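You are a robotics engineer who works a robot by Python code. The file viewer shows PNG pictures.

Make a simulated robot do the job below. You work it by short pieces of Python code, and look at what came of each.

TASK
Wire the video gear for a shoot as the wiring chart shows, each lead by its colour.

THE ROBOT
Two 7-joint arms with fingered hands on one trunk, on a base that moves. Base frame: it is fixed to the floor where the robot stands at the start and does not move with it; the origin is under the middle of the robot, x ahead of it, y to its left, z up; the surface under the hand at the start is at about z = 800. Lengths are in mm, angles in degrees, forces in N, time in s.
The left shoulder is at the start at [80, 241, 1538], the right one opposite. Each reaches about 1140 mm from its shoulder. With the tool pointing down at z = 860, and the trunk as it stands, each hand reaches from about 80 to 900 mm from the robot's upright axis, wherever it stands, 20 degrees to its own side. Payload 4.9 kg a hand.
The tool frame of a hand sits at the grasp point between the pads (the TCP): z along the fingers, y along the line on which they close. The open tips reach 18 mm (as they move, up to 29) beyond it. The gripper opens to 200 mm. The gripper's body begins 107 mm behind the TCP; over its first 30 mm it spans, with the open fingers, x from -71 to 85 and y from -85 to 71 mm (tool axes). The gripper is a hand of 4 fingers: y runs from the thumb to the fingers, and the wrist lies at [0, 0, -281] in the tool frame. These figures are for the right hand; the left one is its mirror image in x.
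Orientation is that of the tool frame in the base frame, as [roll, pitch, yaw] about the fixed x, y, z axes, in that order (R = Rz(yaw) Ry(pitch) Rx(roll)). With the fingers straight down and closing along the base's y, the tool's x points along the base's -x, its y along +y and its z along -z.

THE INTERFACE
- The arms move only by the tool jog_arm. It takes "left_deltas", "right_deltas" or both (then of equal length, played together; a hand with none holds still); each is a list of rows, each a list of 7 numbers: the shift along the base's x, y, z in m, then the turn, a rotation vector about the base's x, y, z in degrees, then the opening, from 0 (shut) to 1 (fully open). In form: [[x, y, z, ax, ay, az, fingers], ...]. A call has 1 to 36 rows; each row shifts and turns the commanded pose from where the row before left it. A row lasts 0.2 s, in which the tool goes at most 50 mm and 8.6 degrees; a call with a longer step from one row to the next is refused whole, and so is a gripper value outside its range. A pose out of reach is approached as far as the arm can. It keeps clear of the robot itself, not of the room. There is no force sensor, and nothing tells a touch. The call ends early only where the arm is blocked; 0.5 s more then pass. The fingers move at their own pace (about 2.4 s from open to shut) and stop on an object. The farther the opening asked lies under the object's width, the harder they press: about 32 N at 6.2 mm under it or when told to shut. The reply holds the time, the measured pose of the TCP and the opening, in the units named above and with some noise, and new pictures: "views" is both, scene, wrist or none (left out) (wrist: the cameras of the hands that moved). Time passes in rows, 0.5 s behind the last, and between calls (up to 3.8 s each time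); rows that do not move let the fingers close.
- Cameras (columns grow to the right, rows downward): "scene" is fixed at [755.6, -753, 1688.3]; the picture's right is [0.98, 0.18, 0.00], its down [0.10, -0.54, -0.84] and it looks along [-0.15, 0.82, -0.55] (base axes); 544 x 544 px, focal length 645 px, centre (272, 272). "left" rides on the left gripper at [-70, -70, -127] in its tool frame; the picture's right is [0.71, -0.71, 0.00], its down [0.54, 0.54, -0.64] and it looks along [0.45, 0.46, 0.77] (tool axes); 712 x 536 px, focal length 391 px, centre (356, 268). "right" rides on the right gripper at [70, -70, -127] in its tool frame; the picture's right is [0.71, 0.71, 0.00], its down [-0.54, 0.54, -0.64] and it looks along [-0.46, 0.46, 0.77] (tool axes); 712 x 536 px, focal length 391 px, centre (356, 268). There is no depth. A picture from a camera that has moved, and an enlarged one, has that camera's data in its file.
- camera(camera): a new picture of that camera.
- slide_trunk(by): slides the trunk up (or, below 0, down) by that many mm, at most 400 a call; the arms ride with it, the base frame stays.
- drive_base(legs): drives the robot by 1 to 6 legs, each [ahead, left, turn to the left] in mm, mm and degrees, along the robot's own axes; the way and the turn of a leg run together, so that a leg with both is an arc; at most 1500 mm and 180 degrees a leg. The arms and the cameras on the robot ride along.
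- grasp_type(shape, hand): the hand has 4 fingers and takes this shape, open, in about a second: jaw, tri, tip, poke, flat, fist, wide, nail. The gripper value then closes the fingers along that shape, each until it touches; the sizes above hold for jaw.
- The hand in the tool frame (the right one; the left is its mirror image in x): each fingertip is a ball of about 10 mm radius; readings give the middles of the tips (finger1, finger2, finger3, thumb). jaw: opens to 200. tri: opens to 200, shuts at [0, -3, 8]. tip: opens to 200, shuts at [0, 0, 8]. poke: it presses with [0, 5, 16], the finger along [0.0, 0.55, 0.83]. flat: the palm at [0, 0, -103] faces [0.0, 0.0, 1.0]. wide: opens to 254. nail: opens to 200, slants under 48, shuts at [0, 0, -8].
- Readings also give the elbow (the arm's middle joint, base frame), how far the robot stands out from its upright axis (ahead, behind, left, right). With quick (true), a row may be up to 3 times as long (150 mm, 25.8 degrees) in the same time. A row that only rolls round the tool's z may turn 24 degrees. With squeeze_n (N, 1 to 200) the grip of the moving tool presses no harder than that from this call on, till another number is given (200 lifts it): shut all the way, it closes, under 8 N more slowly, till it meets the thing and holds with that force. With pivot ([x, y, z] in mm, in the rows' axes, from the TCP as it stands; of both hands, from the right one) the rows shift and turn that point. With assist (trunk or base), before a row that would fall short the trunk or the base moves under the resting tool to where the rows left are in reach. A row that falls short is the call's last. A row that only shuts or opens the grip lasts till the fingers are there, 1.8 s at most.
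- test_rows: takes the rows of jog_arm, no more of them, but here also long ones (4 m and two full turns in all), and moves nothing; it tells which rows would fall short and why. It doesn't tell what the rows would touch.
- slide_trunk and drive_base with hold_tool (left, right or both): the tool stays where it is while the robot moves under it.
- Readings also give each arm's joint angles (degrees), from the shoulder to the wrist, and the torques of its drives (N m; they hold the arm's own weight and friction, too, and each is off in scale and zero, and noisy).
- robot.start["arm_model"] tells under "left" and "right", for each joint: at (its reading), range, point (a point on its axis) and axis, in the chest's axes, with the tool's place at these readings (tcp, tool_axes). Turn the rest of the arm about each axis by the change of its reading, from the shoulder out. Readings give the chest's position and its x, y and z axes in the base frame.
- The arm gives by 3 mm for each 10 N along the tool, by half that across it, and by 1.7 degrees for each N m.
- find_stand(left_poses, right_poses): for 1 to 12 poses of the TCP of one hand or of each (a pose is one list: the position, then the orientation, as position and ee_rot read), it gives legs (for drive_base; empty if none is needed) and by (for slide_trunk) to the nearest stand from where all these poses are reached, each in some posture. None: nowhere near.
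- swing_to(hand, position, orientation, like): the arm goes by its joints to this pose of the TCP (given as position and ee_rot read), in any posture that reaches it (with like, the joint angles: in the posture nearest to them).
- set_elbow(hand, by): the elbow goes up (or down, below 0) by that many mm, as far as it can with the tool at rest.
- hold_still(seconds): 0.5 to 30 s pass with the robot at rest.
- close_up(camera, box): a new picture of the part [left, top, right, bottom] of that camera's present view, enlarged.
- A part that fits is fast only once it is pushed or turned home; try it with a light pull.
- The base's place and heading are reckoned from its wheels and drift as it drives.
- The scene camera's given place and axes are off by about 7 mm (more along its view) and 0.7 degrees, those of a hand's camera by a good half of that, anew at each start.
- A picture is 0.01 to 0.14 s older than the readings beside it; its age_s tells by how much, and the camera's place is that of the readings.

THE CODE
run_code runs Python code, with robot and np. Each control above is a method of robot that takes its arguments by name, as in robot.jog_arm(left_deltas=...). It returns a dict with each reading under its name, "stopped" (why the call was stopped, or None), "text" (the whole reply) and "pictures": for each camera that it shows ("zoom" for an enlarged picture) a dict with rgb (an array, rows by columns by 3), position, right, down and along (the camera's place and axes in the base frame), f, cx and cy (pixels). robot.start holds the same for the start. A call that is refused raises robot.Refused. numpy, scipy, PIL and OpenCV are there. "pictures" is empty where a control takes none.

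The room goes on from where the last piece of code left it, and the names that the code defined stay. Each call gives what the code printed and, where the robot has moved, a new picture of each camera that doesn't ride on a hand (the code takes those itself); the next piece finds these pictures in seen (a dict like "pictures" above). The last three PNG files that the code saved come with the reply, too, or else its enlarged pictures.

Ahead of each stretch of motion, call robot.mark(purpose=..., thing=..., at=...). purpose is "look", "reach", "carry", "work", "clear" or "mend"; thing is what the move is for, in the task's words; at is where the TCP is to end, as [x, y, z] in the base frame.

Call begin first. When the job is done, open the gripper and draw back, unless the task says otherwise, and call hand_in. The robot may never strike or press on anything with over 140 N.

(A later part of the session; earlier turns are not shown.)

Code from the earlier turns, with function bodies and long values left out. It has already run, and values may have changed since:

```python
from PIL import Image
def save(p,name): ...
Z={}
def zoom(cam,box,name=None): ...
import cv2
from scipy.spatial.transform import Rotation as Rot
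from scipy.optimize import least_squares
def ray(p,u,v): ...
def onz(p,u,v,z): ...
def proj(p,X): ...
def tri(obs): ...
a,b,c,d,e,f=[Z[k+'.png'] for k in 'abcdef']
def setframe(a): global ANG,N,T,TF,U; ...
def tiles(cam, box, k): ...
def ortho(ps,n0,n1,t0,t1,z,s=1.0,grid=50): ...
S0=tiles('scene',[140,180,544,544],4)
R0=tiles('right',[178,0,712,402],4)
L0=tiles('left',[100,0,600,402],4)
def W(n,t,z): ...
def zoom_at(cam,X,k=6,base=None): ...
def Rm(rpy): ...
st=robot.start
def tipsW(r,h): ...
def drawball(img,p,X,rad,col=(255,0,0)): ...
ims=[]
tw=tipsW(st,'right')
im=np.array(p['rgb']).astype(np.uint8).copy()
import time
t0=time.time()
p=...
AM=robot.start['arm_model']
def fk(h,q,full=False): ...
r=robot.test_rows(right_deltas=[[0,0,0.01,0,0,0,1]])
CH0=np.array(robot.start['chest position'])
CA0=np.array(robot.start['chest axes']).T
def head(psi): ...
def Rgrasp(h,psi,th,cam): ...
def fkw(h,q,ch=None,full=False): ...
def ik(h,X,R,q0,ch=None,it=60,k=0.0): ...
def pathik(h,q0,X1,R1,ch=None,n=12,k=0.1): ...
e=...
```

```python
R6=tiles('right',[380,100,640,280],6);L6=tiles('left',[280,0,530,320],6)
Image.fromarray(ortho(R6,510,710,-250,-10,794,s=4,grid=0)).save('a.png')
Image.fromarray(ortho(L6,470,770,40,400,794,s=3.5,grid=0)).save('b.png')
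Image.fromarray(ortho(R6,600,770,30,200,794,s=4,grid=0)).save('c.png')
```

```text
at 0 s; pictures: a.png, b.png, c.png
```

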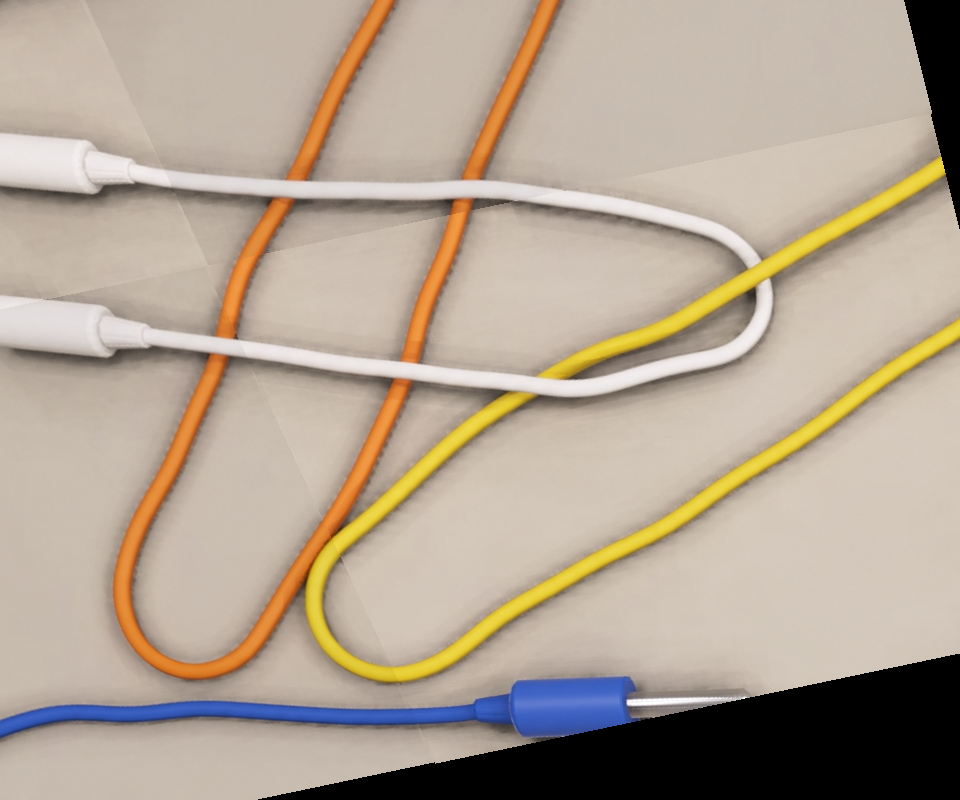

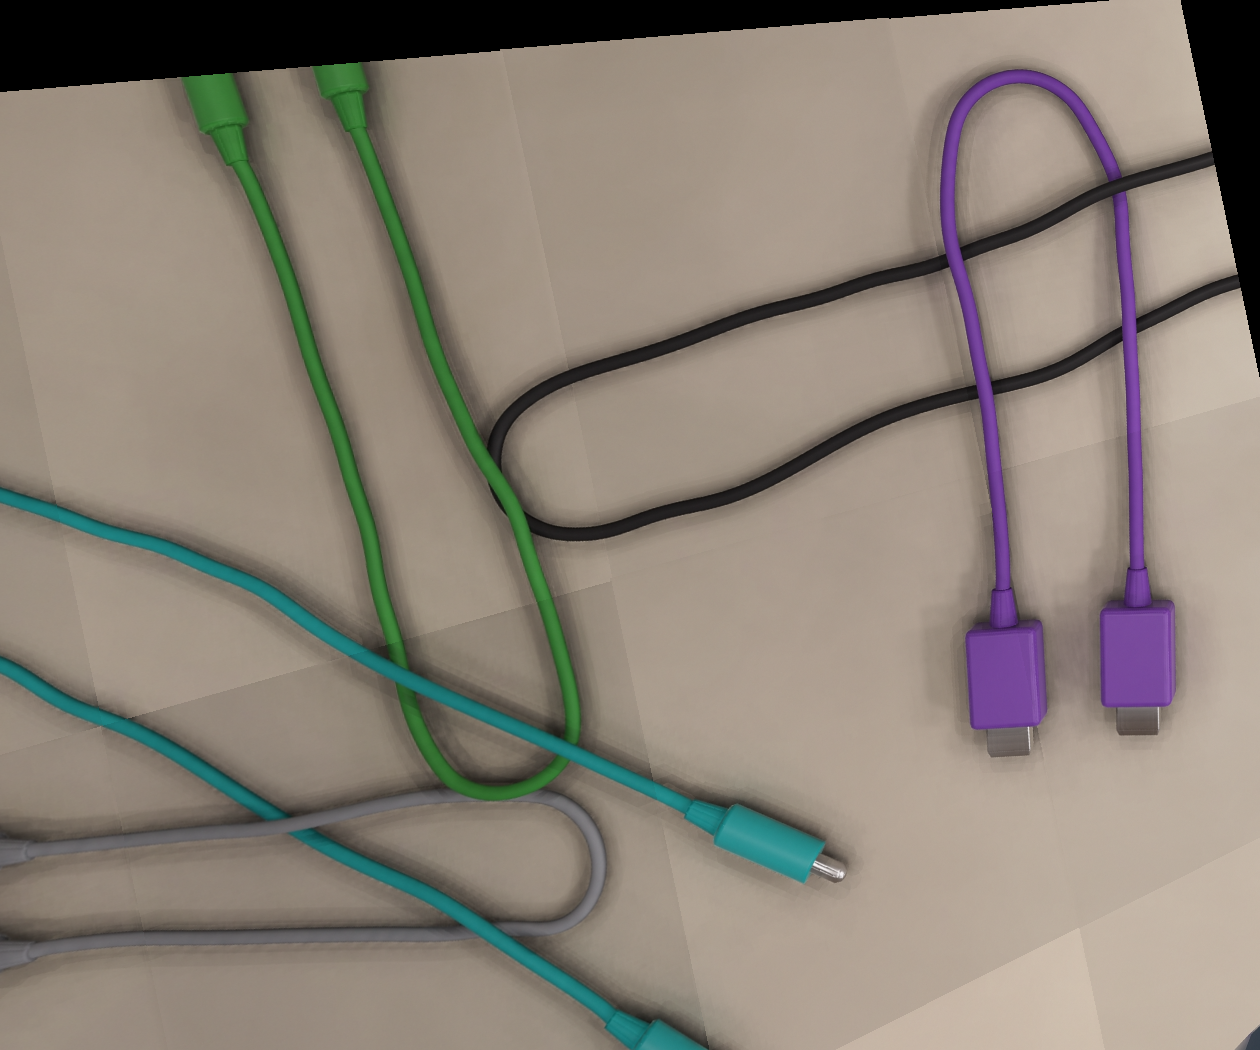

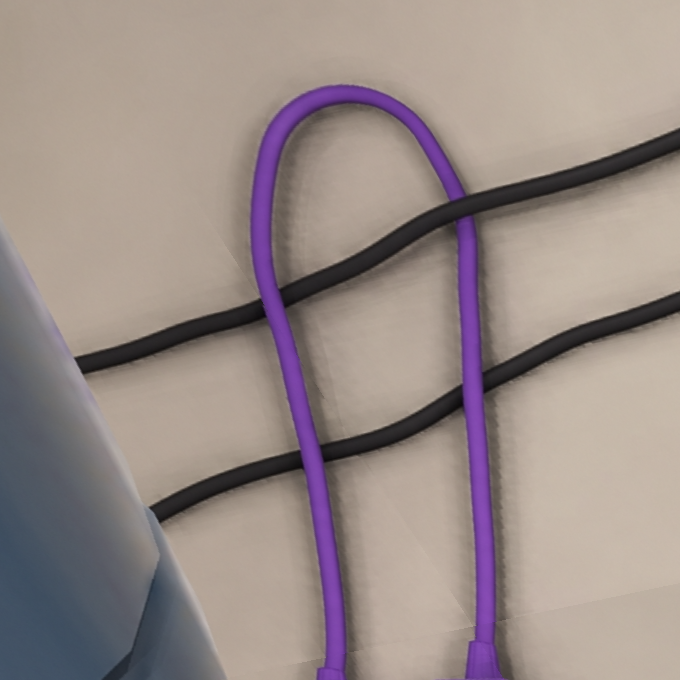

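```python
np.set_printoptions(precision=3)
for h in ['left','right']:
    p=robot.camera(camera=h)['pictures'][h];R=Rm(st[h+'_ee_rot'])
    print(h,R.T@(p['position']-np.array(st[h+'_position'])),R.T@p['right'],R.T@p['down'],R.T@p['along'])
np.set_printoptions(precision=1)
def pose6(X,R): return [float(v) for v in np.r_[X,Rot.from_matrix(R).as_euler('xyz',degrees=True)]]
def G(h,n,t,z,psi,cam,th=62): return pose6(W(n,t,z),Rgrasp(h,psi,th,cam))
r=robot.find_stand(right_poses=[G('right',560,-300,820,122,'R'),G('right',795,380,850,0,'R'),G('right',795,-468,850,0,'R'),G('right',668,-35,820,86,'R')],
   left_poses=[G('left',795,460,850,0,'R'),G('left',795,-85,850,0,'R'),G('left',527,400,820,95,'R'),G('left',535,195,820,-110,'R'),G('left',532,-140,820,-90,'R')])
print(r['text'])
r=robot.find_stand(right_poses=[G('right',560,-300,820,122,'R'),G('right',795,50,850,0,'R'),G('right',795,-468,850,0,'R'),G('right',668,-35,820,86,'R')],
   left_poses=[G('left',795,460,850,0,'R'),G('left',795,-85,850,0,'R'),G('left',527,400,820,95,'R'),G('left',535,195,820,-110,'R'),G('left',532,-140,820,-90,'R')])
print(r['text'])
p=zoom_at('scene',W(850,330,900),4);save(p,'a.png')
p=zoom('left',[100,160,300,430],'b.png')
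```

```text
left [ -69.758  -69.942 -126.1  ] [ 0.708 -0.706  0.001] [ 0.541  0.542 -0.643] [0.454 0.456 0.766]
right [  68.998  -70.34  -125.857] [0.708 0.706 0.   ] [-0.54   0.542 -0.644] [-0.454  0.456  0.765]
legs: [[150.0, 225.0, 0.0], [0.0, 0.0, 15.0]]
by: -200.0
legs: [[225.0, 75.0, 0.0]]
by: -200.0
at 0 s; pictures: scene, a.png, b.png
```

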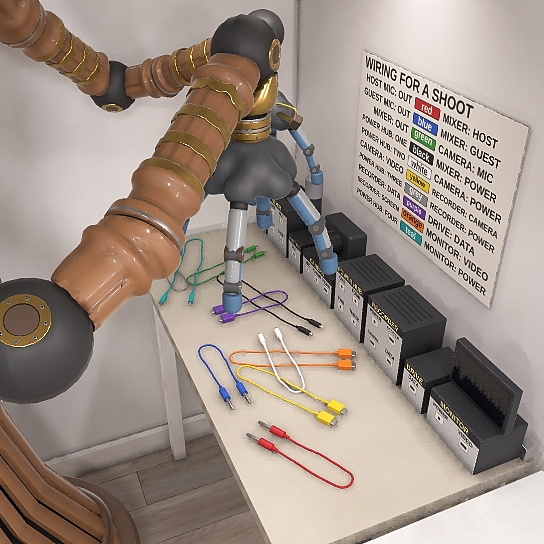

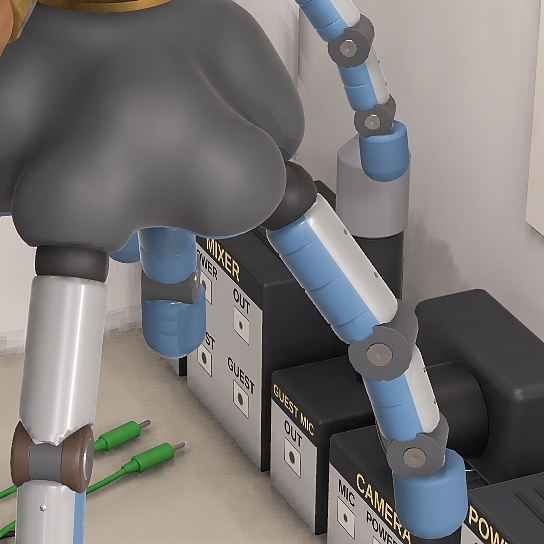

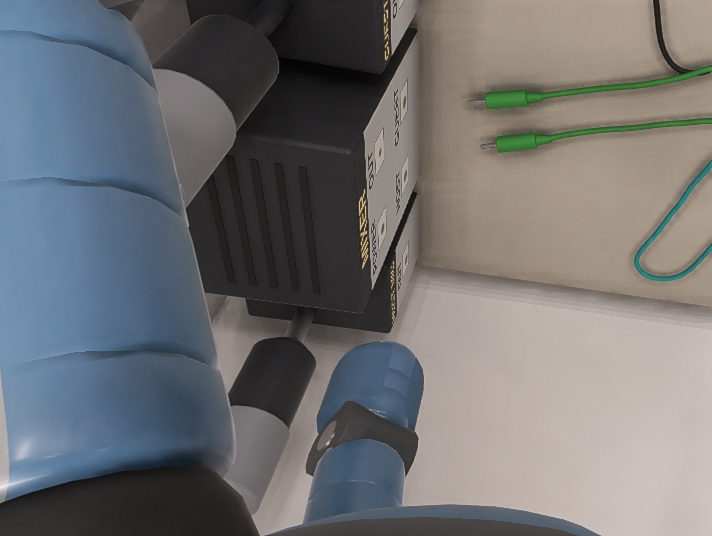

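```python
SC0=robot.start['pictures']['scene']
p=zoom('scene',[40,360,260,544],'a.png')
Image.fromarray(ortho([SC0],-300,1100,-700,1300,0,s=0.5,grid=100)).save('b.png')
def onn(p,u,v,n):
    o,d=ray(p,u,v); return o+d*(n-o@N)/(d@N)
def front(ps,t0,t1,z0,z1,n,s=1.0,grid=0):
    zz=np.arange(z1,z0,-1/s);tt=np.arange(t1,t0,-1/s)
    Gd=zz[:,None,None]*U+tt[None,:,None]*T+n*N
    img=np.zeros(Gd.shape[:2]+(3,),np.uint8)
    for p in ps:
        uv=proj(p,Gd).astype(np.float32);h,w=p['rgb'].shape[:2]
        ok=(uv[...,0]>=-0.5)&(uv[...,0]<=w+0.5)&(uv[...,1]>=-0.5)&(uv[...,1]<=h+0.5)&((Gd-p['position'])@p['along']>0)
        im=cv2.remap(np.ascontiguousarray(p['rgb']).astype(np.uint8),uv[...,0]-0.5,uv[...,1]-0.5,cv2.INTER_LINEAR,borderMode=cv2.BORDER_REPLICATE)
        img[ok]=im[ok]
    if grid:
        for z in np.arange(np.ceil(z0/grid)*grid,z1,grid):
            y=int((z1-z)*s);cv2.putText(img,str(int(z)),(0,y+4),0,0.4,(0,0,255),1)
            for t in np.arange(np.ceil(t0/grid)*grid,t1,grid):
                cv2.drawMarker(img,(int((t1-t)*s),y),(0,0,255),cv2.MARKER_CROSS,5,1)
        for t in np.arange(np.ceil(t0/grid)*grid,t1,grid):
            cv2.putText(img,str(int(t)),(int((t1-t)*s)-12,10),0,0.4,(0,0,255),1)
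    return img
Image.fromarray(np.vstack([front(x,-550,550,770,1020,821,1.3,50) for x in (S0,R0,L0)])).save('c.png')
```

```text
at 0 s; pictures: a.png, b.png, c.png
```

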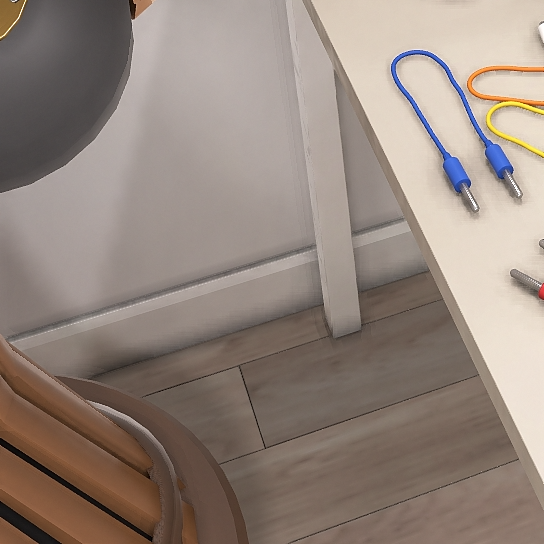

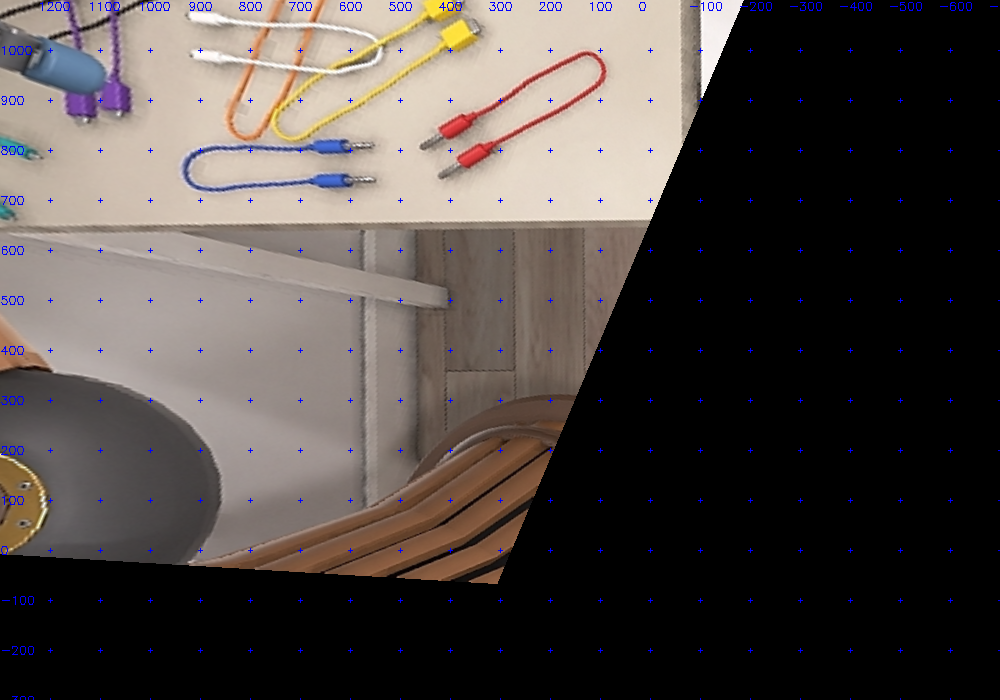

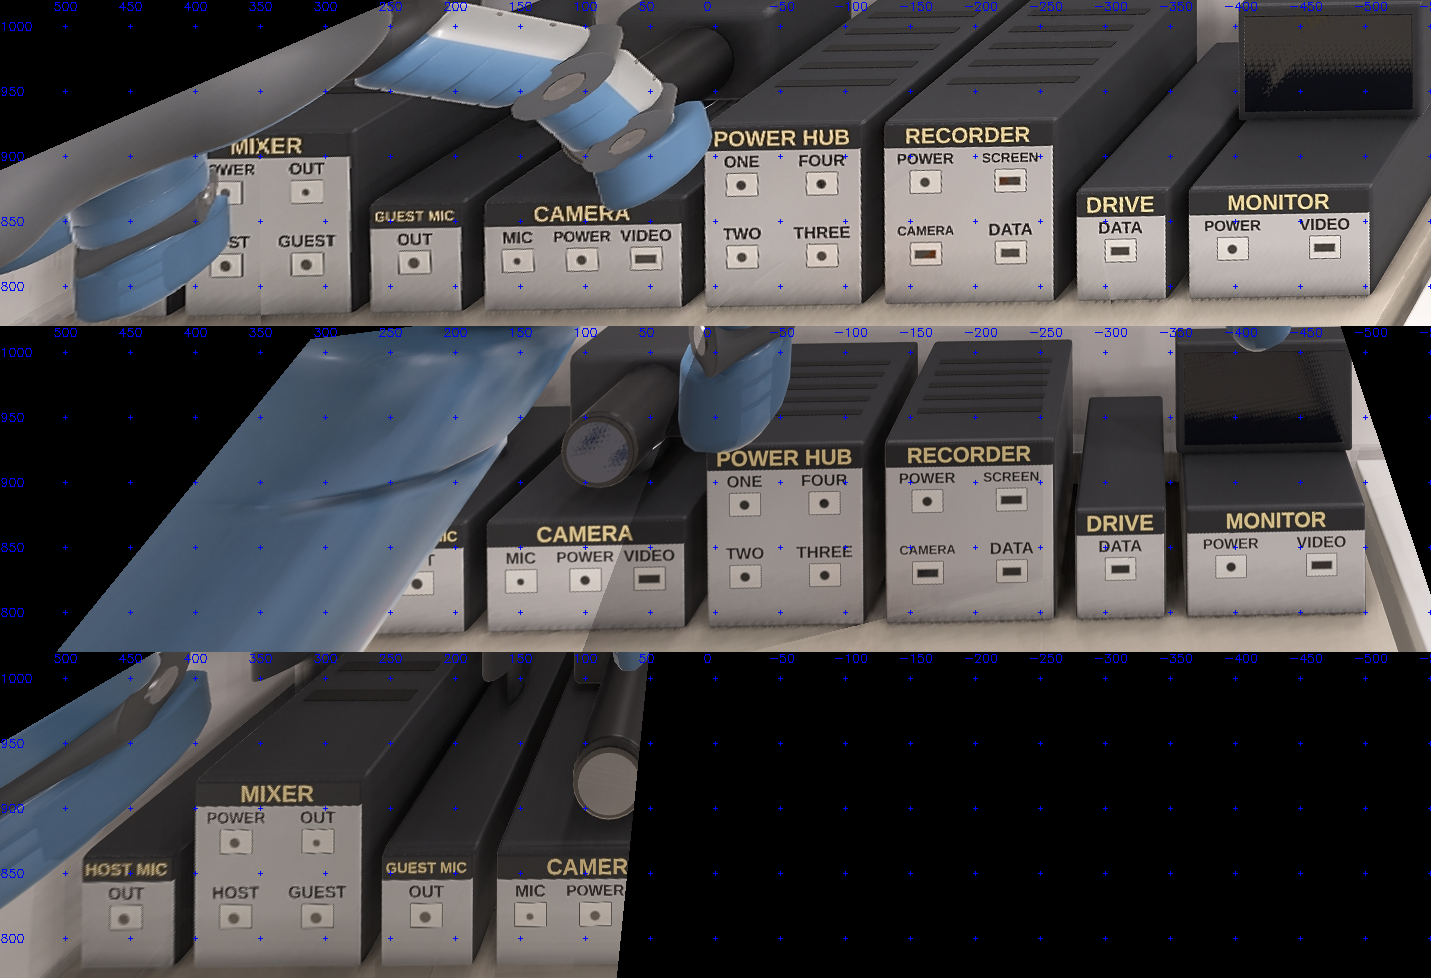

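```python
PT={'mon_video':(-468,0,'h'),'mon_power':(-398,0,'b'),'drive':(-312,0,'u'),'rec_data':(-228,0,'u'),'rec_cam':(-163,0,'h'),'rec_screen':(-228,1,'h'),'rec_power':(-163,1,'b'),
'hub3':(-84,0,'b'),'hub2':(-23,0,'b'),'hub4':(-84,1,'b'),'hub1':(-23,1,'b'),'cam_video':(50,0,'h'),'cam_power':(100,0,'b'),'cam_mic':(149,0,'m'),'guest':(228,0,'j'),
'mix_guest':(311,0,'j'),'mix_out':(311,1,'m'),'mix_host':(374,0,'j'),'mix_power':(374,1,'b'),'host':(456,0,'j')}
PORT={k:W(821,t,825-0.016*t+57*u) for k,(t,u,ty) in PT.items()}
AREA={'h':85,'u':72,'b':33,'m':16,'j':42}
CAL={c:np.zeros(7) for c in ['scene','left','right']}
def cal(p,cam,c=None):
    c=CAL[cam] if c is None else c
    R=np.stack([p['right'],p['down'],p['along']],1).astype(float)
    u,s,vt=np.linalg.svd(R);R=u@vt
    R2=R@Rot.from_rotvec(np.radians(c[3:6])).as_matrix()
    q=dict(p);q.update(position=np.array(p['position'])+R@c[:3],right=R2[:,0],down=R2[:,1],along=R2[:,2],f=p['f']*(1+c[6]/100),raw=p,cam=cam);return q
def snap(cam): return cal(robot.camera(camera=cam)['pictures'][cam],cam)
def zat(base,X,k=6): return cal(zoom_at(base['cam'],X,k,base),base['cam'])
def patch(p,X,e1,e2,hw,hh,s):
    a=(np.arange(int(2*hw*s))+0.5)/s-hw;b=(np.arange(int(2*hh*s))+0.5)/s-hh
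    uv=proj(p,X+a[None,:,None]*e1+b[:,None,None]*e2).astype(np.float32)
    return cv2.remap(np.ascontiguousarray(p['rgb']).astype(np.uint8),uv[...,0]-0.5,uv[...,1]-0.5,cv2.INTER_CUBIC,borderMode=cv2.BORDER_CONSTANT)
def findport(p,k,tol=9):
    s=8;hw=20;X=PORT[k];im=patch(p,X,-T,-U,hw,hw,s);g=cv2.GaussianBlur(im.astype(np.float32).mean(2),(0,0),1.5)
    ty=PT[k][2];yy,xx=(np.mgrid[-64:65,-84:85]/s)
    if ty in 'hu': w={'h':7.6,'u':6.6}[ty];m=(abs(xx)<w)&(abs(yy)<2.8)
    else: m=np.hypot(xx,yy)<(AREA[ty]/np.pi)**.5
    tp=(~m).astype(np.float32);cc=cv2.matchTemplate(g,cv2.GaussianBlur(tp,(0,0),3),cv2.TM_CCOEFF_NORMED)
    oy,ox=np.mgrid[:cc.shape[0],:cc.shape[1]];dx=(ox+84.5)/s-hw;dy=(oy+64.5)/s-hw
    c2=np.where(np.hypot(dx,dy)<tol,cc,-1);j,i=np.unravel_index(c2.argmax(),c2.shape);sc=cc[j,i]
    sub=g[j:j+129,i:i+169];lo=np.median(sub[m]);big=cv2.dilate(m.astype(np.uint8),np.ones((25,25),np.uint8))>0;hi=np.median(sub[big&~m])
    wgt=np.clip(((hi+lo)/2-sub)/max(hi-lo,1)*2.5+0.5,0,1)*big
    if wgt.sum()<1: return None,0,im,0
    cx=dx[j,i]+(wgt*xx).sum()/wgt.sum();cy=dy[j,i]+(wgt*yy).sum()/wgt.sum()
    im=im.copy();cv2.drawMarker(im,(int((cx+hw)*s),int((cy+hw)*s)),(255,0,0),cv2.MARKER_CROSS,14,1)
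    return X-T*cx-U*cy,sc,im,wgt.sum()/s/s
OBS=[];VIEWS=[]
def observe(cam,keys=None,tol=9,minsc=0.8,add=True):
    b=snap(cam);H,Wd=b['rgb'].shape[:2];out=[];ims=[];res={}
    vid=len(VIEWS)
    for k in (keys or PORT):
        X=PORT[k];d=(X-b['position'])@b['along']
        if d<60: continue
        u,v=proj(b,X)
        if not(8<u<Wd-8 and 8<v<H-8): continue
        kz=float(np.clip(0.55*H*d/(b['f']*45),1.5,6));p=zat(b,X,kz)
        Y,sc,im,ar=findport(p,k,tol)
        ok=Y is not None and sc>minsc and 0.7<ar/AREA[PT[k][2]]<1.4
        if ok:
            uv=proj(p,Y);out.append((vid,k,(uv[0]-p['cx'])/p['raw']['f'],(uv[1]-p['cy'])/p['raw']['f']));res[k]=(Y-X)@TF
        im=cv2.resize(im,(160,160),interpolation=cv2.INTER_AREA);cv2.putText(im,f"{k} {sc:.2f} {ar:.0f}",(2,12),0,0.4,(0,160,0) if ok else (255,0,0),1);ims.append(im)
    if add and out:
        VIEWS.append((cam,{k:v for k,v in b['raw'].items() if k!='rgb'}));OBS.extend(out)
    return res,ims
def sheet(ims,name,nc=10):
    ims=list(ims);h=max(i.shape[0] for i in ims);w=max(i.shape[1] for i in ims)
    ims=[np.pad(np.asarray(i,np.uint8),((0,h-i.shape[0]),(0,w-i.shape[1]),(0,0))) for i in ims];nc=min(nc,len(ims))
    while len(ims)%nc: ims.append(np.zeros_like(ims[0]))
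    Image.fromarray(np.vstack([np.hstack(ims[i:i+nc]) for i in range(0,len(ims),nc)])).save(name)
allims=[]
for cam in ['scene','right','left']:
    res,ims=observe(cam);allims+=ims;print(cam,len(res))
sheet(allims,'a.png')
```

```text
scene 18
right 15
left 8
at 0 s; pictures: a.png
```

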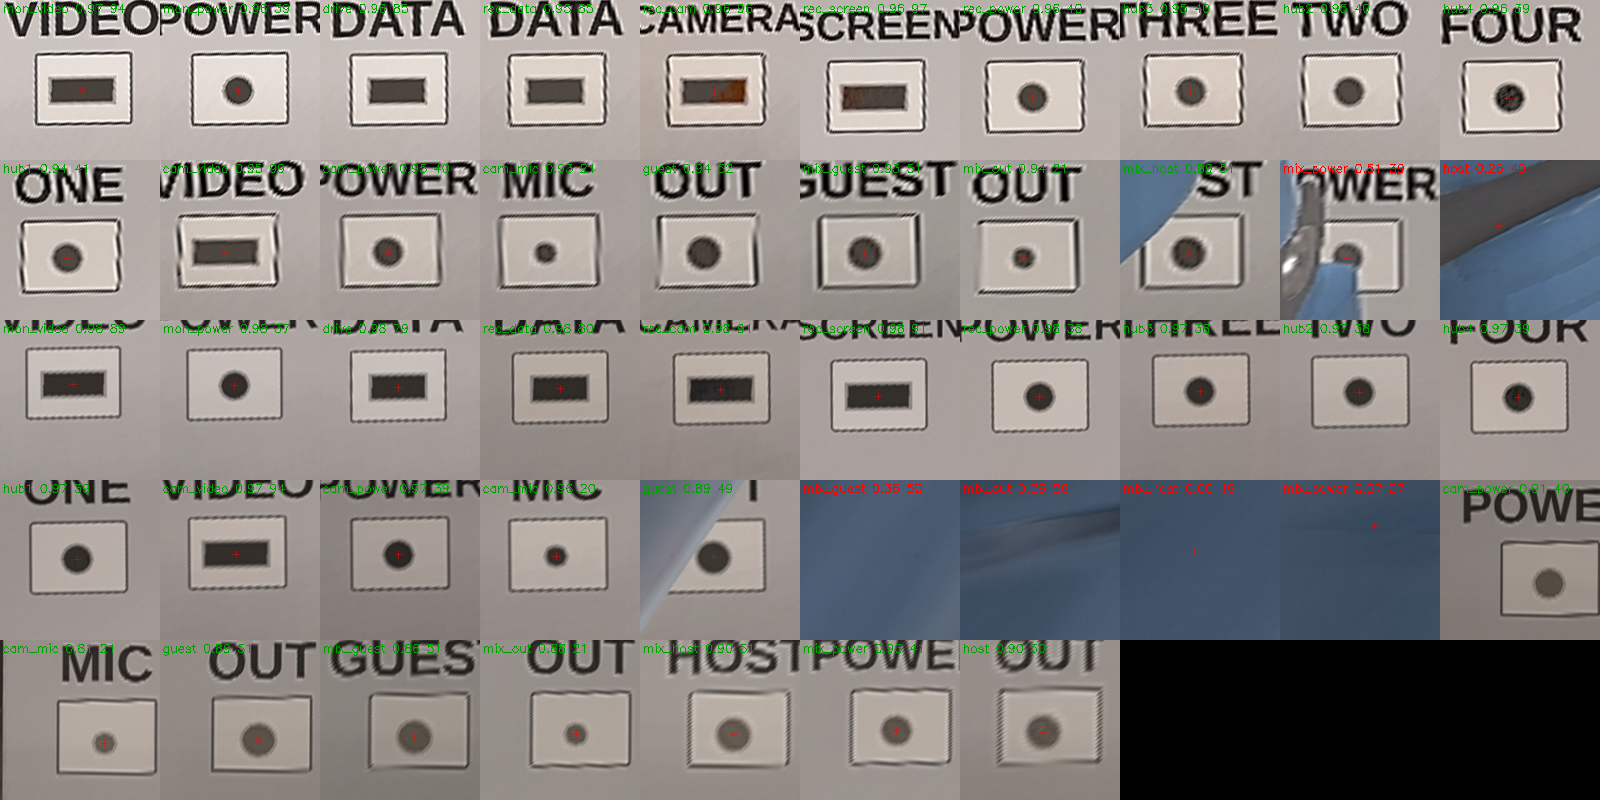

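```python
AREA={'h':93,'u':82,'b':39,'m':21,'j':51}
KEYS=list(PT)
BA={'ang':ANG,'n0':821.,'z0':825.,'dz':57.}
def bundle(sp=0.25,sr=0.04,verbose=True,fsig=0.02):
    cams=['scene','left','right'];nk=len(KEYS);nv=len(VIEWS)
    x0=np.r_[np.concatenate([CAL[c] for c in cams]),BA['ang'],BA['n0'],BA['z0'],BA['dz'],[PORT[k]@T for k in KEYS],np.zeros(2*nk),np.zeros(6*nv)]
    vi=np.array([o[0] for o in OBS]);ki=np.array([KEYS.index(o[1]) for o in OBS]);xy=np.array([o[2:] for o in OBS])
    ci=np.array([cams.index(v[0]) for v in VIEWS]);VP=np.array([v[1]['position'] for v in VIEWS],float)
    VR=Rot.from_matrix(np.array([np.stack([v[1]['right'],v[1]['down'],v[1]['along']],1) for v in VIEWS])).as_matrix()
    up=np.array([PT[k][1] for k in KEYS])
    def parts(x):
        c=x[:21].reshape(3,7);a,n0,z0,dz=x[21:25];t=x[25:25+nk];dn=x[25+nk:25+2*nk];dzz=x[25+2*nk:25+3*nk];v=x[25+3*nk:].reshape(nv,6)
        Nn=np.array([np.cos(np.radians(a)),np.sin(np.radians(a)),0]);Tt=np.array([-Nn[1],Nn[0],0])
        X=(n0+dn)[:,None]*Nn+t[:,None]*Tt+(z0+dz*up+dzz)[:,None]*U
        return c,X,dn,dzz,v
    def res(x):
        c,X,dn,dzz,v=parts(x)
        cc=c[ci,:6]+v
        Pc=VP+np.einsum('vij,vj->vi',VR,cc[:,:3]);Rc=VR@Rot.from_rotvec(np.radians(cc[:,3:])).as_matrix()
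        Y=np.einsum('oji,oj->oi',Rc[vi],X[ki]-Pc[vi])
        e=(Y[:,:2]/Y[:,2:]*(1+c[ci[vi],6:7]/100)-xy)*Y[:,2:]
        sg=np.array([[5,5,7,.5,.5,.5,fsig],[3,3,4,.3,.3,.3,fsig],[3,3,4,.3,.3,.3,fsig]])
        return np.r_[e.ravel()/0.12,(c/sg).ravel(),dn/0.15,dzz/0.1,(v/np.array([sp]*3+[sr]*3)*np.where(ci==0,100,1)[:,None]).ravel()]
    s=least_squares(res,x0,loss='soft_l1',f_scale=2.5,x_scale='jac');c,X,dn,dzz,v=parts(s.x)
    for i,cm in enumerate(cams): CAL[cm]=c[i].copy()
    BA.update(ang=s.x[21],n0=s.x[22],z0=s.x[23],dz=s.x[24]);setframe(BA['ang'])
    for i,k in enumerate(KEYS): PORT[k]=X[i]
    sd=np.sqrt(np.diag(np.linalg.inv(s.jac.T@s.jac)));e=s.fun[:2*len(OBS)]*0.12
    if verbose:
        with np.printoptions(precision=2):
            print('rms',e.std().round(3),'max',abs(e).max().round(2),{k:round(float(x),2) for k,x in BA.items()},'sd',sd[21:25],sd[25+8])
            for i,cm in enumerate(cams): print(cm,CAL[cm],'sd',sd[7*i:7*i+6])
            print('view noise',v[ci>0].std(0))
    return v
v=bundle()
print({k:tuple((PORT[k]@TF).round(1)) for k in KEYS})
```

```text
rms 0.013 max 0.04 {'ang': 33.52, 'n0': 816.42, 'z0': 834.91, 'dz': 54.89} sd [0.19 3.03 4.04 0.4 ] 3.5694045884794177
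scene [0.27 0.84 2.09 0.22 0.05 0.17 0.  ] sd [3.32 3.19 6.03 0.13 0.15 0.15]
left [ 0.49  1.45  1.49  0.13  0.1  -0.22  0.  ] sd [2.61 2.55 3.08 0.18 0.18 0.17]
right [-1.74  0.36  0.12  0.09 -0.02  0.48 -0.  ] sd [2.25 2.3  2.54 0.2  0.13 0.15]
view noise [0.01 0.   0.   0.   0.   0.01]
{'mon_video': (np.float64(816.4), np.float64(-473.8), np.float64(834.9)), 'mon_power': (np.float64(816.4), np.float64(-403.9), np.float64(834.9)), 'drive': (np.float64(816.4), np.float64(-319.1), np.float64(834.9)), 'rec_data': (np.float64(816.4), np.float64(-236.2), np.float64(834.9)), 'rec_cam': (np.float64(816.4), np.float64(-172.3), np.float64(834.9)), 'rec_screen': (np.float64(816.4), np.float64(-236.1), np.float64(889.8)), 'rec_power': (np.float64(816.4), np.float64(-172.3), np.float64(889.8)), 'hub3': (np.float64(816.4), np.float64(-94.4), np.float64(834.9)), 'hub2': (np.float64(816.5), np.float64(-34.5), np.float64(834.9)), 'hub4': (np.float64(816.4), np.float64(-94.4), np.float64(889.8)), 'hub1': (np.float64(816.4), np.float64(-34.5), np.float64(889.8)), 'cam_video': (np.float64(816.4), np.float64(37.3), np.float64(834.9)), 'cam_power': (np.float64(816.4), np.float64(85.3), np.float64(834.9)), 'cam_mic': (np.float64(816.4), np.float64(133.1), np.float64(834.9)), 'guest': (np.float64(816.4), np.float64(210.0), np.float64(834.9)), 'mix_guest': (np.float64(816.4), np.float64(289.9), np.float64(834.9)), 'mix_out': (np.float64(816.4), np.float64(289.8), np.float64(889.8)), 'mix_host': (np.float64(816.4), np.float64(349.8), np.float64(834.9)), 'mix_power': (np.float64(816.5), np.float64(349.7), np.float64(889.8)), 'host': (np.float64(816.4), np.float64(429.7), np.float64(834.9))}
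at 0 s; pictures: none, as the robot has not moved
```

```python
def f1(x): return [round(float(v),1) for v in np.ravel(x)]
a,b,c,d,e,f=[cal(Z0,cm) for Z0,cm in zip([a,b,c,d,e,f],['right','right','scene','scene','scene','left'])] if 'cam' not in a else [a,b,c,d,e,f]
print('corner mon',f1(tri([(a,62,113),(d,389,531)])[0]@TF),'rec',f1(tri([(a,457,172),(d,181,287)])[0]@TF),'top',f1(tri([(a,457,332),(d,197,140)])[0]@TF),f1(tri([(a,426,446),(d,318,103)])[0]@TF))
pz=cal(zoom('scene',[40,360,260,544]),'scene')
for u,v in [(110,372),(200,344),(310,309),(400,281),(335,337),(361,331)]: print('floor',f1(onz(pz,u,v,0)@TF))
sc=snap('scene');lc=snap('left');rc=snap('right')
for u,v in [(232,297),(440,323),(560,80)]: print('left table edge',f1(onz(lc,u,v,800)@TF))
for u,v in [(188,20),(203,240),(250,2),(580,56)]: print('right table edge',f1(onz(rc,u,v,800)@TF))
for nm,o in {'chart1':[(sc,491,307),(rc,292,392)]}.items(): X,er=tri(o);print(nm,f1(X@TF),er)
for u,v in [(297,60),(297,110)]:
    for n in (940,960,980): print('corner',n,f1(onn(sc,u,v,n)@TF))
S1=[cal(p,'scene') for p in S0];R1=[cal(p,'right') for p in R0];L1=[cal(p,'left') for p in L0]
i1=ortho(S1,400,850,-560,520,806,1.4);i2=ortho(R1,400,850,-560,520,806,1.4);i3=ortho(L1,400,850,-560,520,806,1.4)
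i2[:,:560]=i3[:,:560]
Image.fromarray(np.vstack([i1,i2])).save('a.png')
p=zoom('right',[130,0,270,300],'b.png')
```

```text
Traceback (most recent call last):
  File "code15", line 3, in <module>
    a,b,c,d,e,f=[cal(Z0,cm) for Z0,cm in zip([a,b,c,d,e,f],['right','right','scene','scene','scene','left'])] if 'cam' not in a else [a,b,c,d,e,f]
                 ~~~^^^^^^^
  File "code13", line 10, in cal
    R=np.stack([p['right'],p['down'],p['along']],1).astype(float)
                ~^^^^^^^^^
IndexError: invalid index to scalar variable.
at 0 s; pictures: none, as the robot has not moved
```

```python
try: print(Z['b.png']['position'])
except Exception as ex: print(ex)
def zoom(cam,box,name=None):
    p=robot.close_up(camera=cam,box=box)['pictures']['zoom']
    if name: save(p,name)
    return p
pa=cal(zoom('right',[190,215,440,365]),'right');pd=cal(zoom('scene',[340,280,520,480]),'scene')
print('corner mon',f1(tri([(pa,62,113),(pd,389,531)])[0]@TF),'rec',f1(tri([(pa,457,172),(pd,181,287)])[0]@TF),'top',f1(tri([(pa,457,332),(pd,197,140)])[0]@TF),f1(tri([(pa,426,446),(pd,318,103)])[0]@TF))
pz=cal(zoom('scene',[40,360,260,544]),'scene')
for u,v in [(110,372),(200,344),(310,309),(400,281),(335,337),(361,331)]: print('floor',f1(onz(pz,u,v,0)@TF))
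sc=snap('scene');lc=snap('left');rc=snap('right')
for u,v in [(232,297),(440,323),(560,80)]: print('left table edge',f1(onz(lc,u,v,800)@TF))
for u,v in [(188,20),(203,240),(250,2),(580,56)]: print('right table edge',f1(onz(rc,u,v,800)@TF))
X,er=tri([(sc,491,307),(rc,292,392)]);print('chart',f1(X@TF),er)
for u,v in [(297,60),(297,110)]:
    for n in (940,960,980): print('corner',n,f1(onn(sc,u,v,n)@TF))
S1=[cal(p,'scene') for p in S0];R1=[cal(p,'right') for p in R0];L1=[cal(p,'left') for p in L0]
i1=ortho(S1,400,850,-560,520,806,1.4);i2=ortho(R1,400,850,-560,520,806,1.4);i3=ortho(L1,400,850,-560,520,806,1.4)
i2[:,:560]=i3[:,:560]
Image.fromarray(np.vstack([i1,i2])).save('a.png')
p=zoom('right',[100,0,300,300],'b.png')
```

```text
[ 591.3  390.2 1258.4]
corner mon [818.2, -507.6, 796.7] rec [817.6, -269.0, 797.8] top [814.6, -268.7, 935.7] [914.6, -268.2, 935.0]
floor [208.1, 476.2, 0.0]
floor [326.2, 475.1, 0.0]
floor [476.9, 475.2, 0.0]
floor [605.3, 474.1, 0.0]
floor [494.6, 414.8, 0.0]
floor [529.5, 410.7, -0.0]
left table edge [814.8, 477.0, 800.0]
left table edge [461.9, 467.9, 800.0]
left table edge [466.1, 69.3, 800.0]
right table edge [504.1, -522.0, 800.0]
right table edge [828.0, -521.5, 800.0]
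right table edge [472.2, -450.8, 800.0]
right table edge [450.1, -47.0, 800.0]
chart [950.3, -336.1, 995.2] [1.8, 1.8]
corner 940 [940.0, 472.3, 1240.4]
corner 960 [960.0, 514.1, 1228.1]
corner 980 [980.0, 555.9, 1215.8]
corner 940 [940.0, 466.5, 1111.0]
corner 960 [960.0, 508.1, 1095.2]
corner 980 [980.0, 549.8, 1079.3]
at 0 s; pictures: a.png, b.png
```

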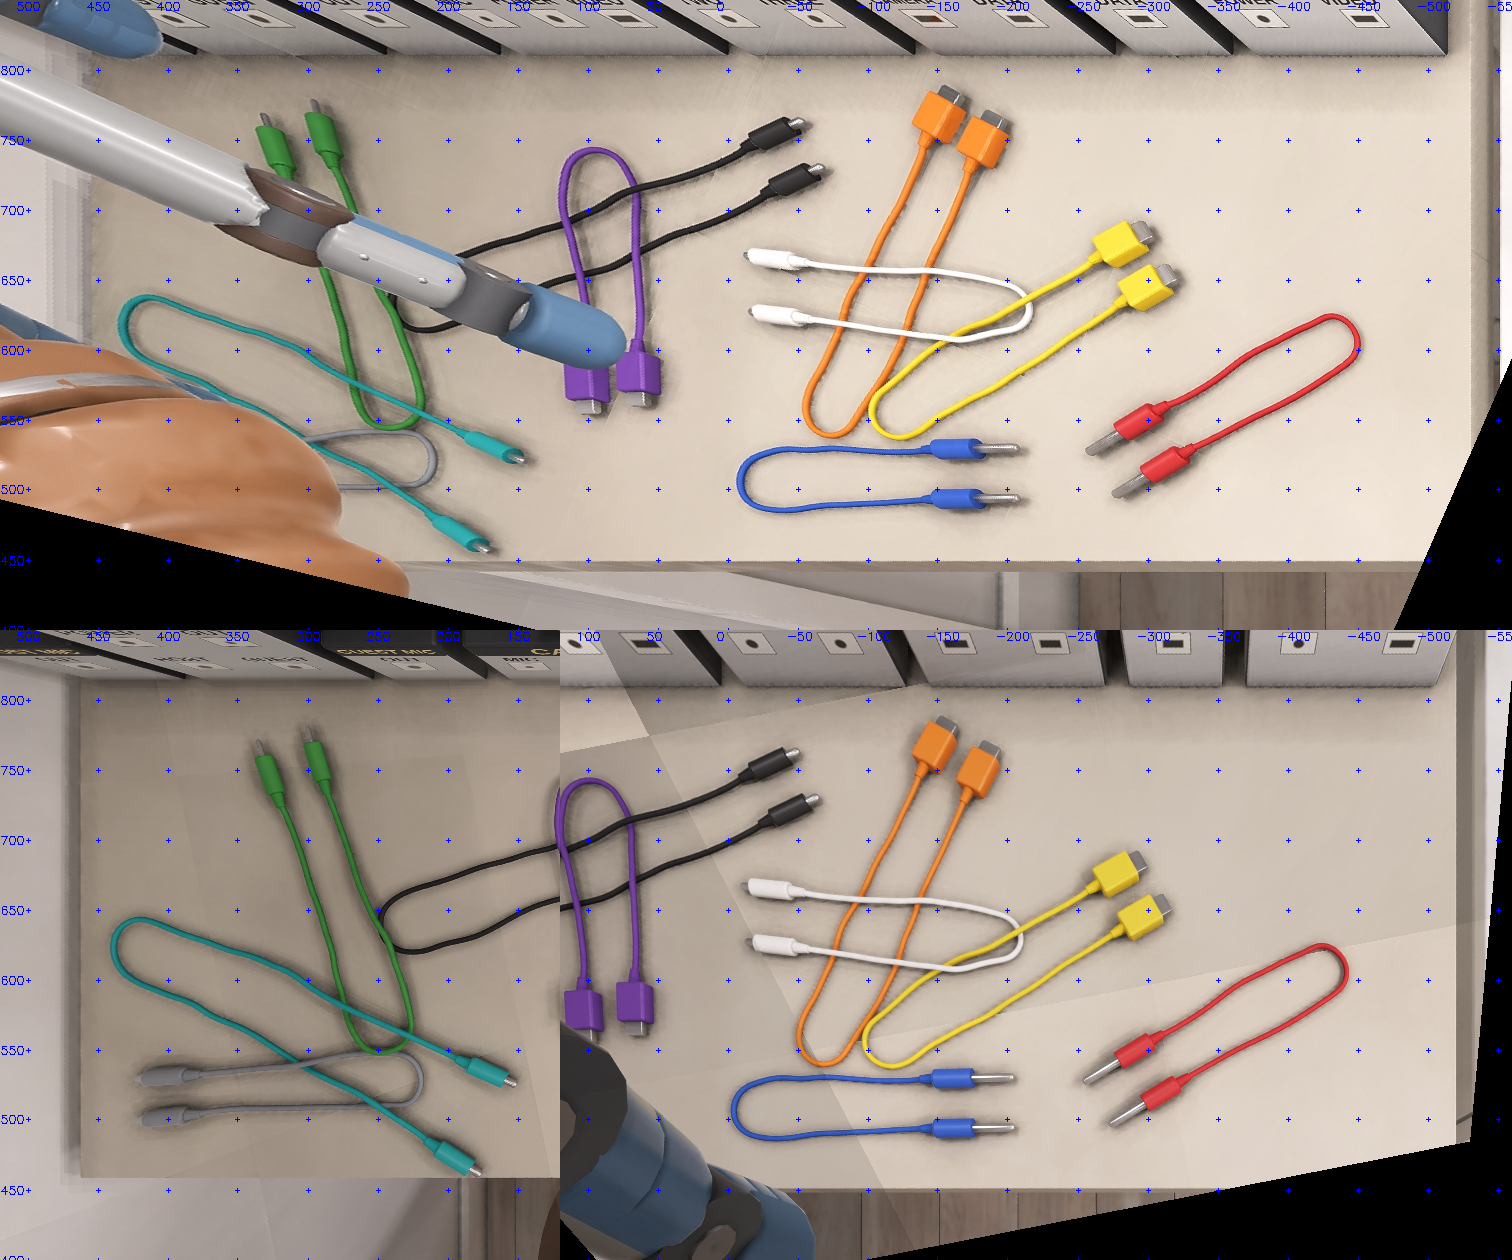

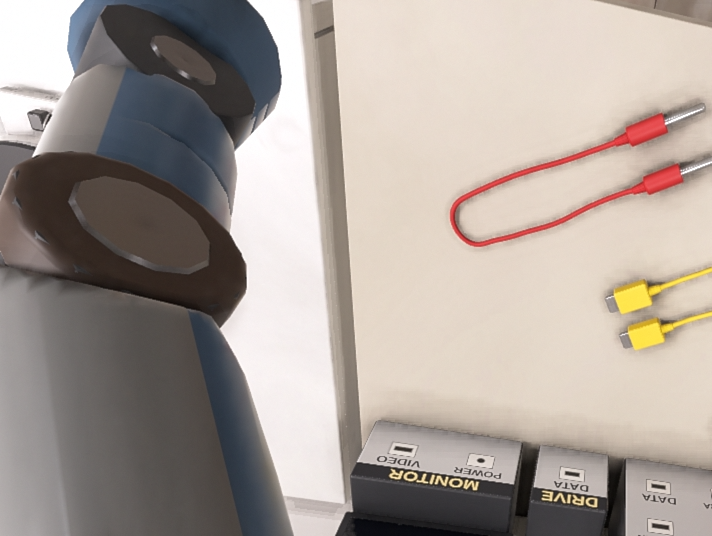

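```python
import inspect
def bundle(sp=0.25,sr=0.04,verbose=True,fsig=0.02,so=0.03):
    cams=['scene','left','right'];nk=len(KEYS);nv=len(VIEWS)
    x0=np.r_[np.concatenate([CAL[c] for c in cams]),BA['ang'],BA['n0'],BA['z0'],BA['dz'],[PORT[k]@T for k in KEYS],np.zeros(6*nv)]
    vi=np.array([o[0] for o in OBS]);ki=np.array([KEYS.index(o[1]) for o in OBS]);xy=np.array([o[2:] for o in OBS])
    ci=np.array([cams.index(v[0]) for v in VIEWS]);VP=np.array([v[1]['position'] for v in VIEWS],float)
    VR=Rot.from_matrix(np.array([np.stack([v[1]['right'],v[1]['down'],v[1]['along']],1) for v in VIEWS])).as_matrix()
    up=np.array([PT[k][1] for k in KEYS]);I=KEYS.index
    def parts(x):
        c=x[:21].reshape(3,7);a,n0,z0,dz=x[21:25];t=x[25:25+nk];v=x[25+nk:].reshape(nv,6)
        Nn=np.array([np.cos(np.radians(a)),np.sin(np.radians(a)),0]);Tt=np.array([-Nn[1],Nn[0],0])
        return c,n0*Nn+t[:,None]*Tt+(z0+dz*up)[:,None]*U,v,t
    def res(x):
        c,X,v,t=parts(x)
        cc=c[ci,:6]+v
        Pc=VP+np.einsum('vij,vj->vi',VR,cc[:,:3]);Rc=VR@Rot.from_rotvec(np.radians(cc[:,3:])).as_matrix()
        Y=np.einsum('oji,oj->oi',Rc[vi],X[ki]-Pc[vi])
        e=(Y[:,:2]/Y[:,2:]*(1+c[ci[vi],6:7]/100)-xy)*Y[:,2:]
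        sg=np.array([[5,5,7,.5,.5,.5,fsig],[3,3,4,.3,.3,.3,fsig],[3,3,4,.3,.3,.3,fsig]])
        return np.r_[e.ravel()/so,(c/sg).ravel(),(x[24]-55)/0.02,(v/np.array([sp]*3+[sr]*3)*np.where(ci==0,100,1)[:,None]).ravel()]
    s=least_squares(res,x0,loss='soft_l1',f_scale=2.5,x_scale='jac');c,X,v,t=parts(s.x)
    for i,cm in enumerate(cams): CAL[cm]=c[i].copy()
    BA.update(ang=s.x[21],n0=s.x[22],z0=s.x[23],dz=s.x[24]);setframe(BA['ang'])
    for i,k in enumerate(KEYS): PORT[k]=X[i]
    sd=np.sqrt(np.diag(np.linalg.inv(s.jac.T@s.jac)));e=s.fun[:2*len(OBS)]*so
    if verbose:
        with np.printoptions(precision=2):
            print('rms',e.std().round(3),'max',abs(e).max().round(2),{k:round(float(x),2) for k,x in BA.items()},'sd',sd[21:25],sd[25+8])
            for i,cm in enumerate(cams): print(cm,CAL[cm],'sd',sd[7*i:7*i+6])
            print('view noise',v[ci>0].std(0))
    return v
v=bundle()
print({k:round(float(PORT[k]@T),2) for k in KEYS})
S1=[cal(p,'scene') for p in S0];R1=[cal(p,'right') for p in R0];L1=[cal(p,'left') for p in L0]
ZT=BA['z0']-35
i1=ortho(S1,440,800,-330,250,ZT+3,2,0);i2=ortho(R1,440,800,-330,250,ZT+3,2,0);i3=ortho(L1,440,800,-330,250,ZT+3,2,0);i2[:,:360]=i3[:,:360]
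Image.fromarray((i1//2+i2//2)).save('a.png')
sc=snap('scene');rc=snap('right')
# white cabinet edge
def plane(p,uv1,uv2):
    o,d1=ray(p,*uv1);_,d2=ray(p,*uv2);n=np.cross(d1,d2);return o,n
o,nn=plane(sc,(342,543),(543,471))
for uv in [(170,40),(193,281)]:
    o2,d2=ray(rc,*uv);print('cabinet',f1((o2+d2*((o-o2)@nn)/(d2@nn))@TF))
```

```text
rms 0.022 max 0.05 {'ang': 33.49, 'n0': 817.18, 'z0': 833.69, 'dz': 55.0} sd [0.17 2.61 2.38 0.02] 2.9064562757550685
scene [ 0.63  1.97  0.74  0.25  0.04  0.2  -0.  ] sd [3.16 2.62 2.72 0.08 0.14 0.1 ]
left [ 0.19  2.26  1.96  0.18  0.05 -0.21  0.  ] sd [2.33 2.38 2.53 0.07 0.13 0.14]
right [-2.08  0.18  0.05  0.1   0.    0.51 -0.  ] sd [2.22 2.14 2.42 0.12 0.12 0.14]
view noise [0.01 0.01 0.   0.   0.   0.01]
{'mon_video': -473.7, 'mon_power': -403.68, 'drive': -318.71, 'rec_data': -235.65, 'rec_cam': -171.58, 'rec_screen': -235.6, 'rec_power': -171.59, 'hub3': -93.54, 'hub2': -33.48, 'hub4': -93.54, 'hub1': -33.44, 'cam_video': 38.59, 'cam_power': 86.64, 'cam_mic': 134.68, 'guest': 211.78, 'mix_guest': 291.86, 'mix_out': 291.86, 'mix_host': 351.94, 'mix_power': 351.95, 'host': 432.02}
cabinet [526.8, -540.5, 811.2]
cabinet [933.8, -546.6, 792.9]
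at 0 s; pictures: a.png
```

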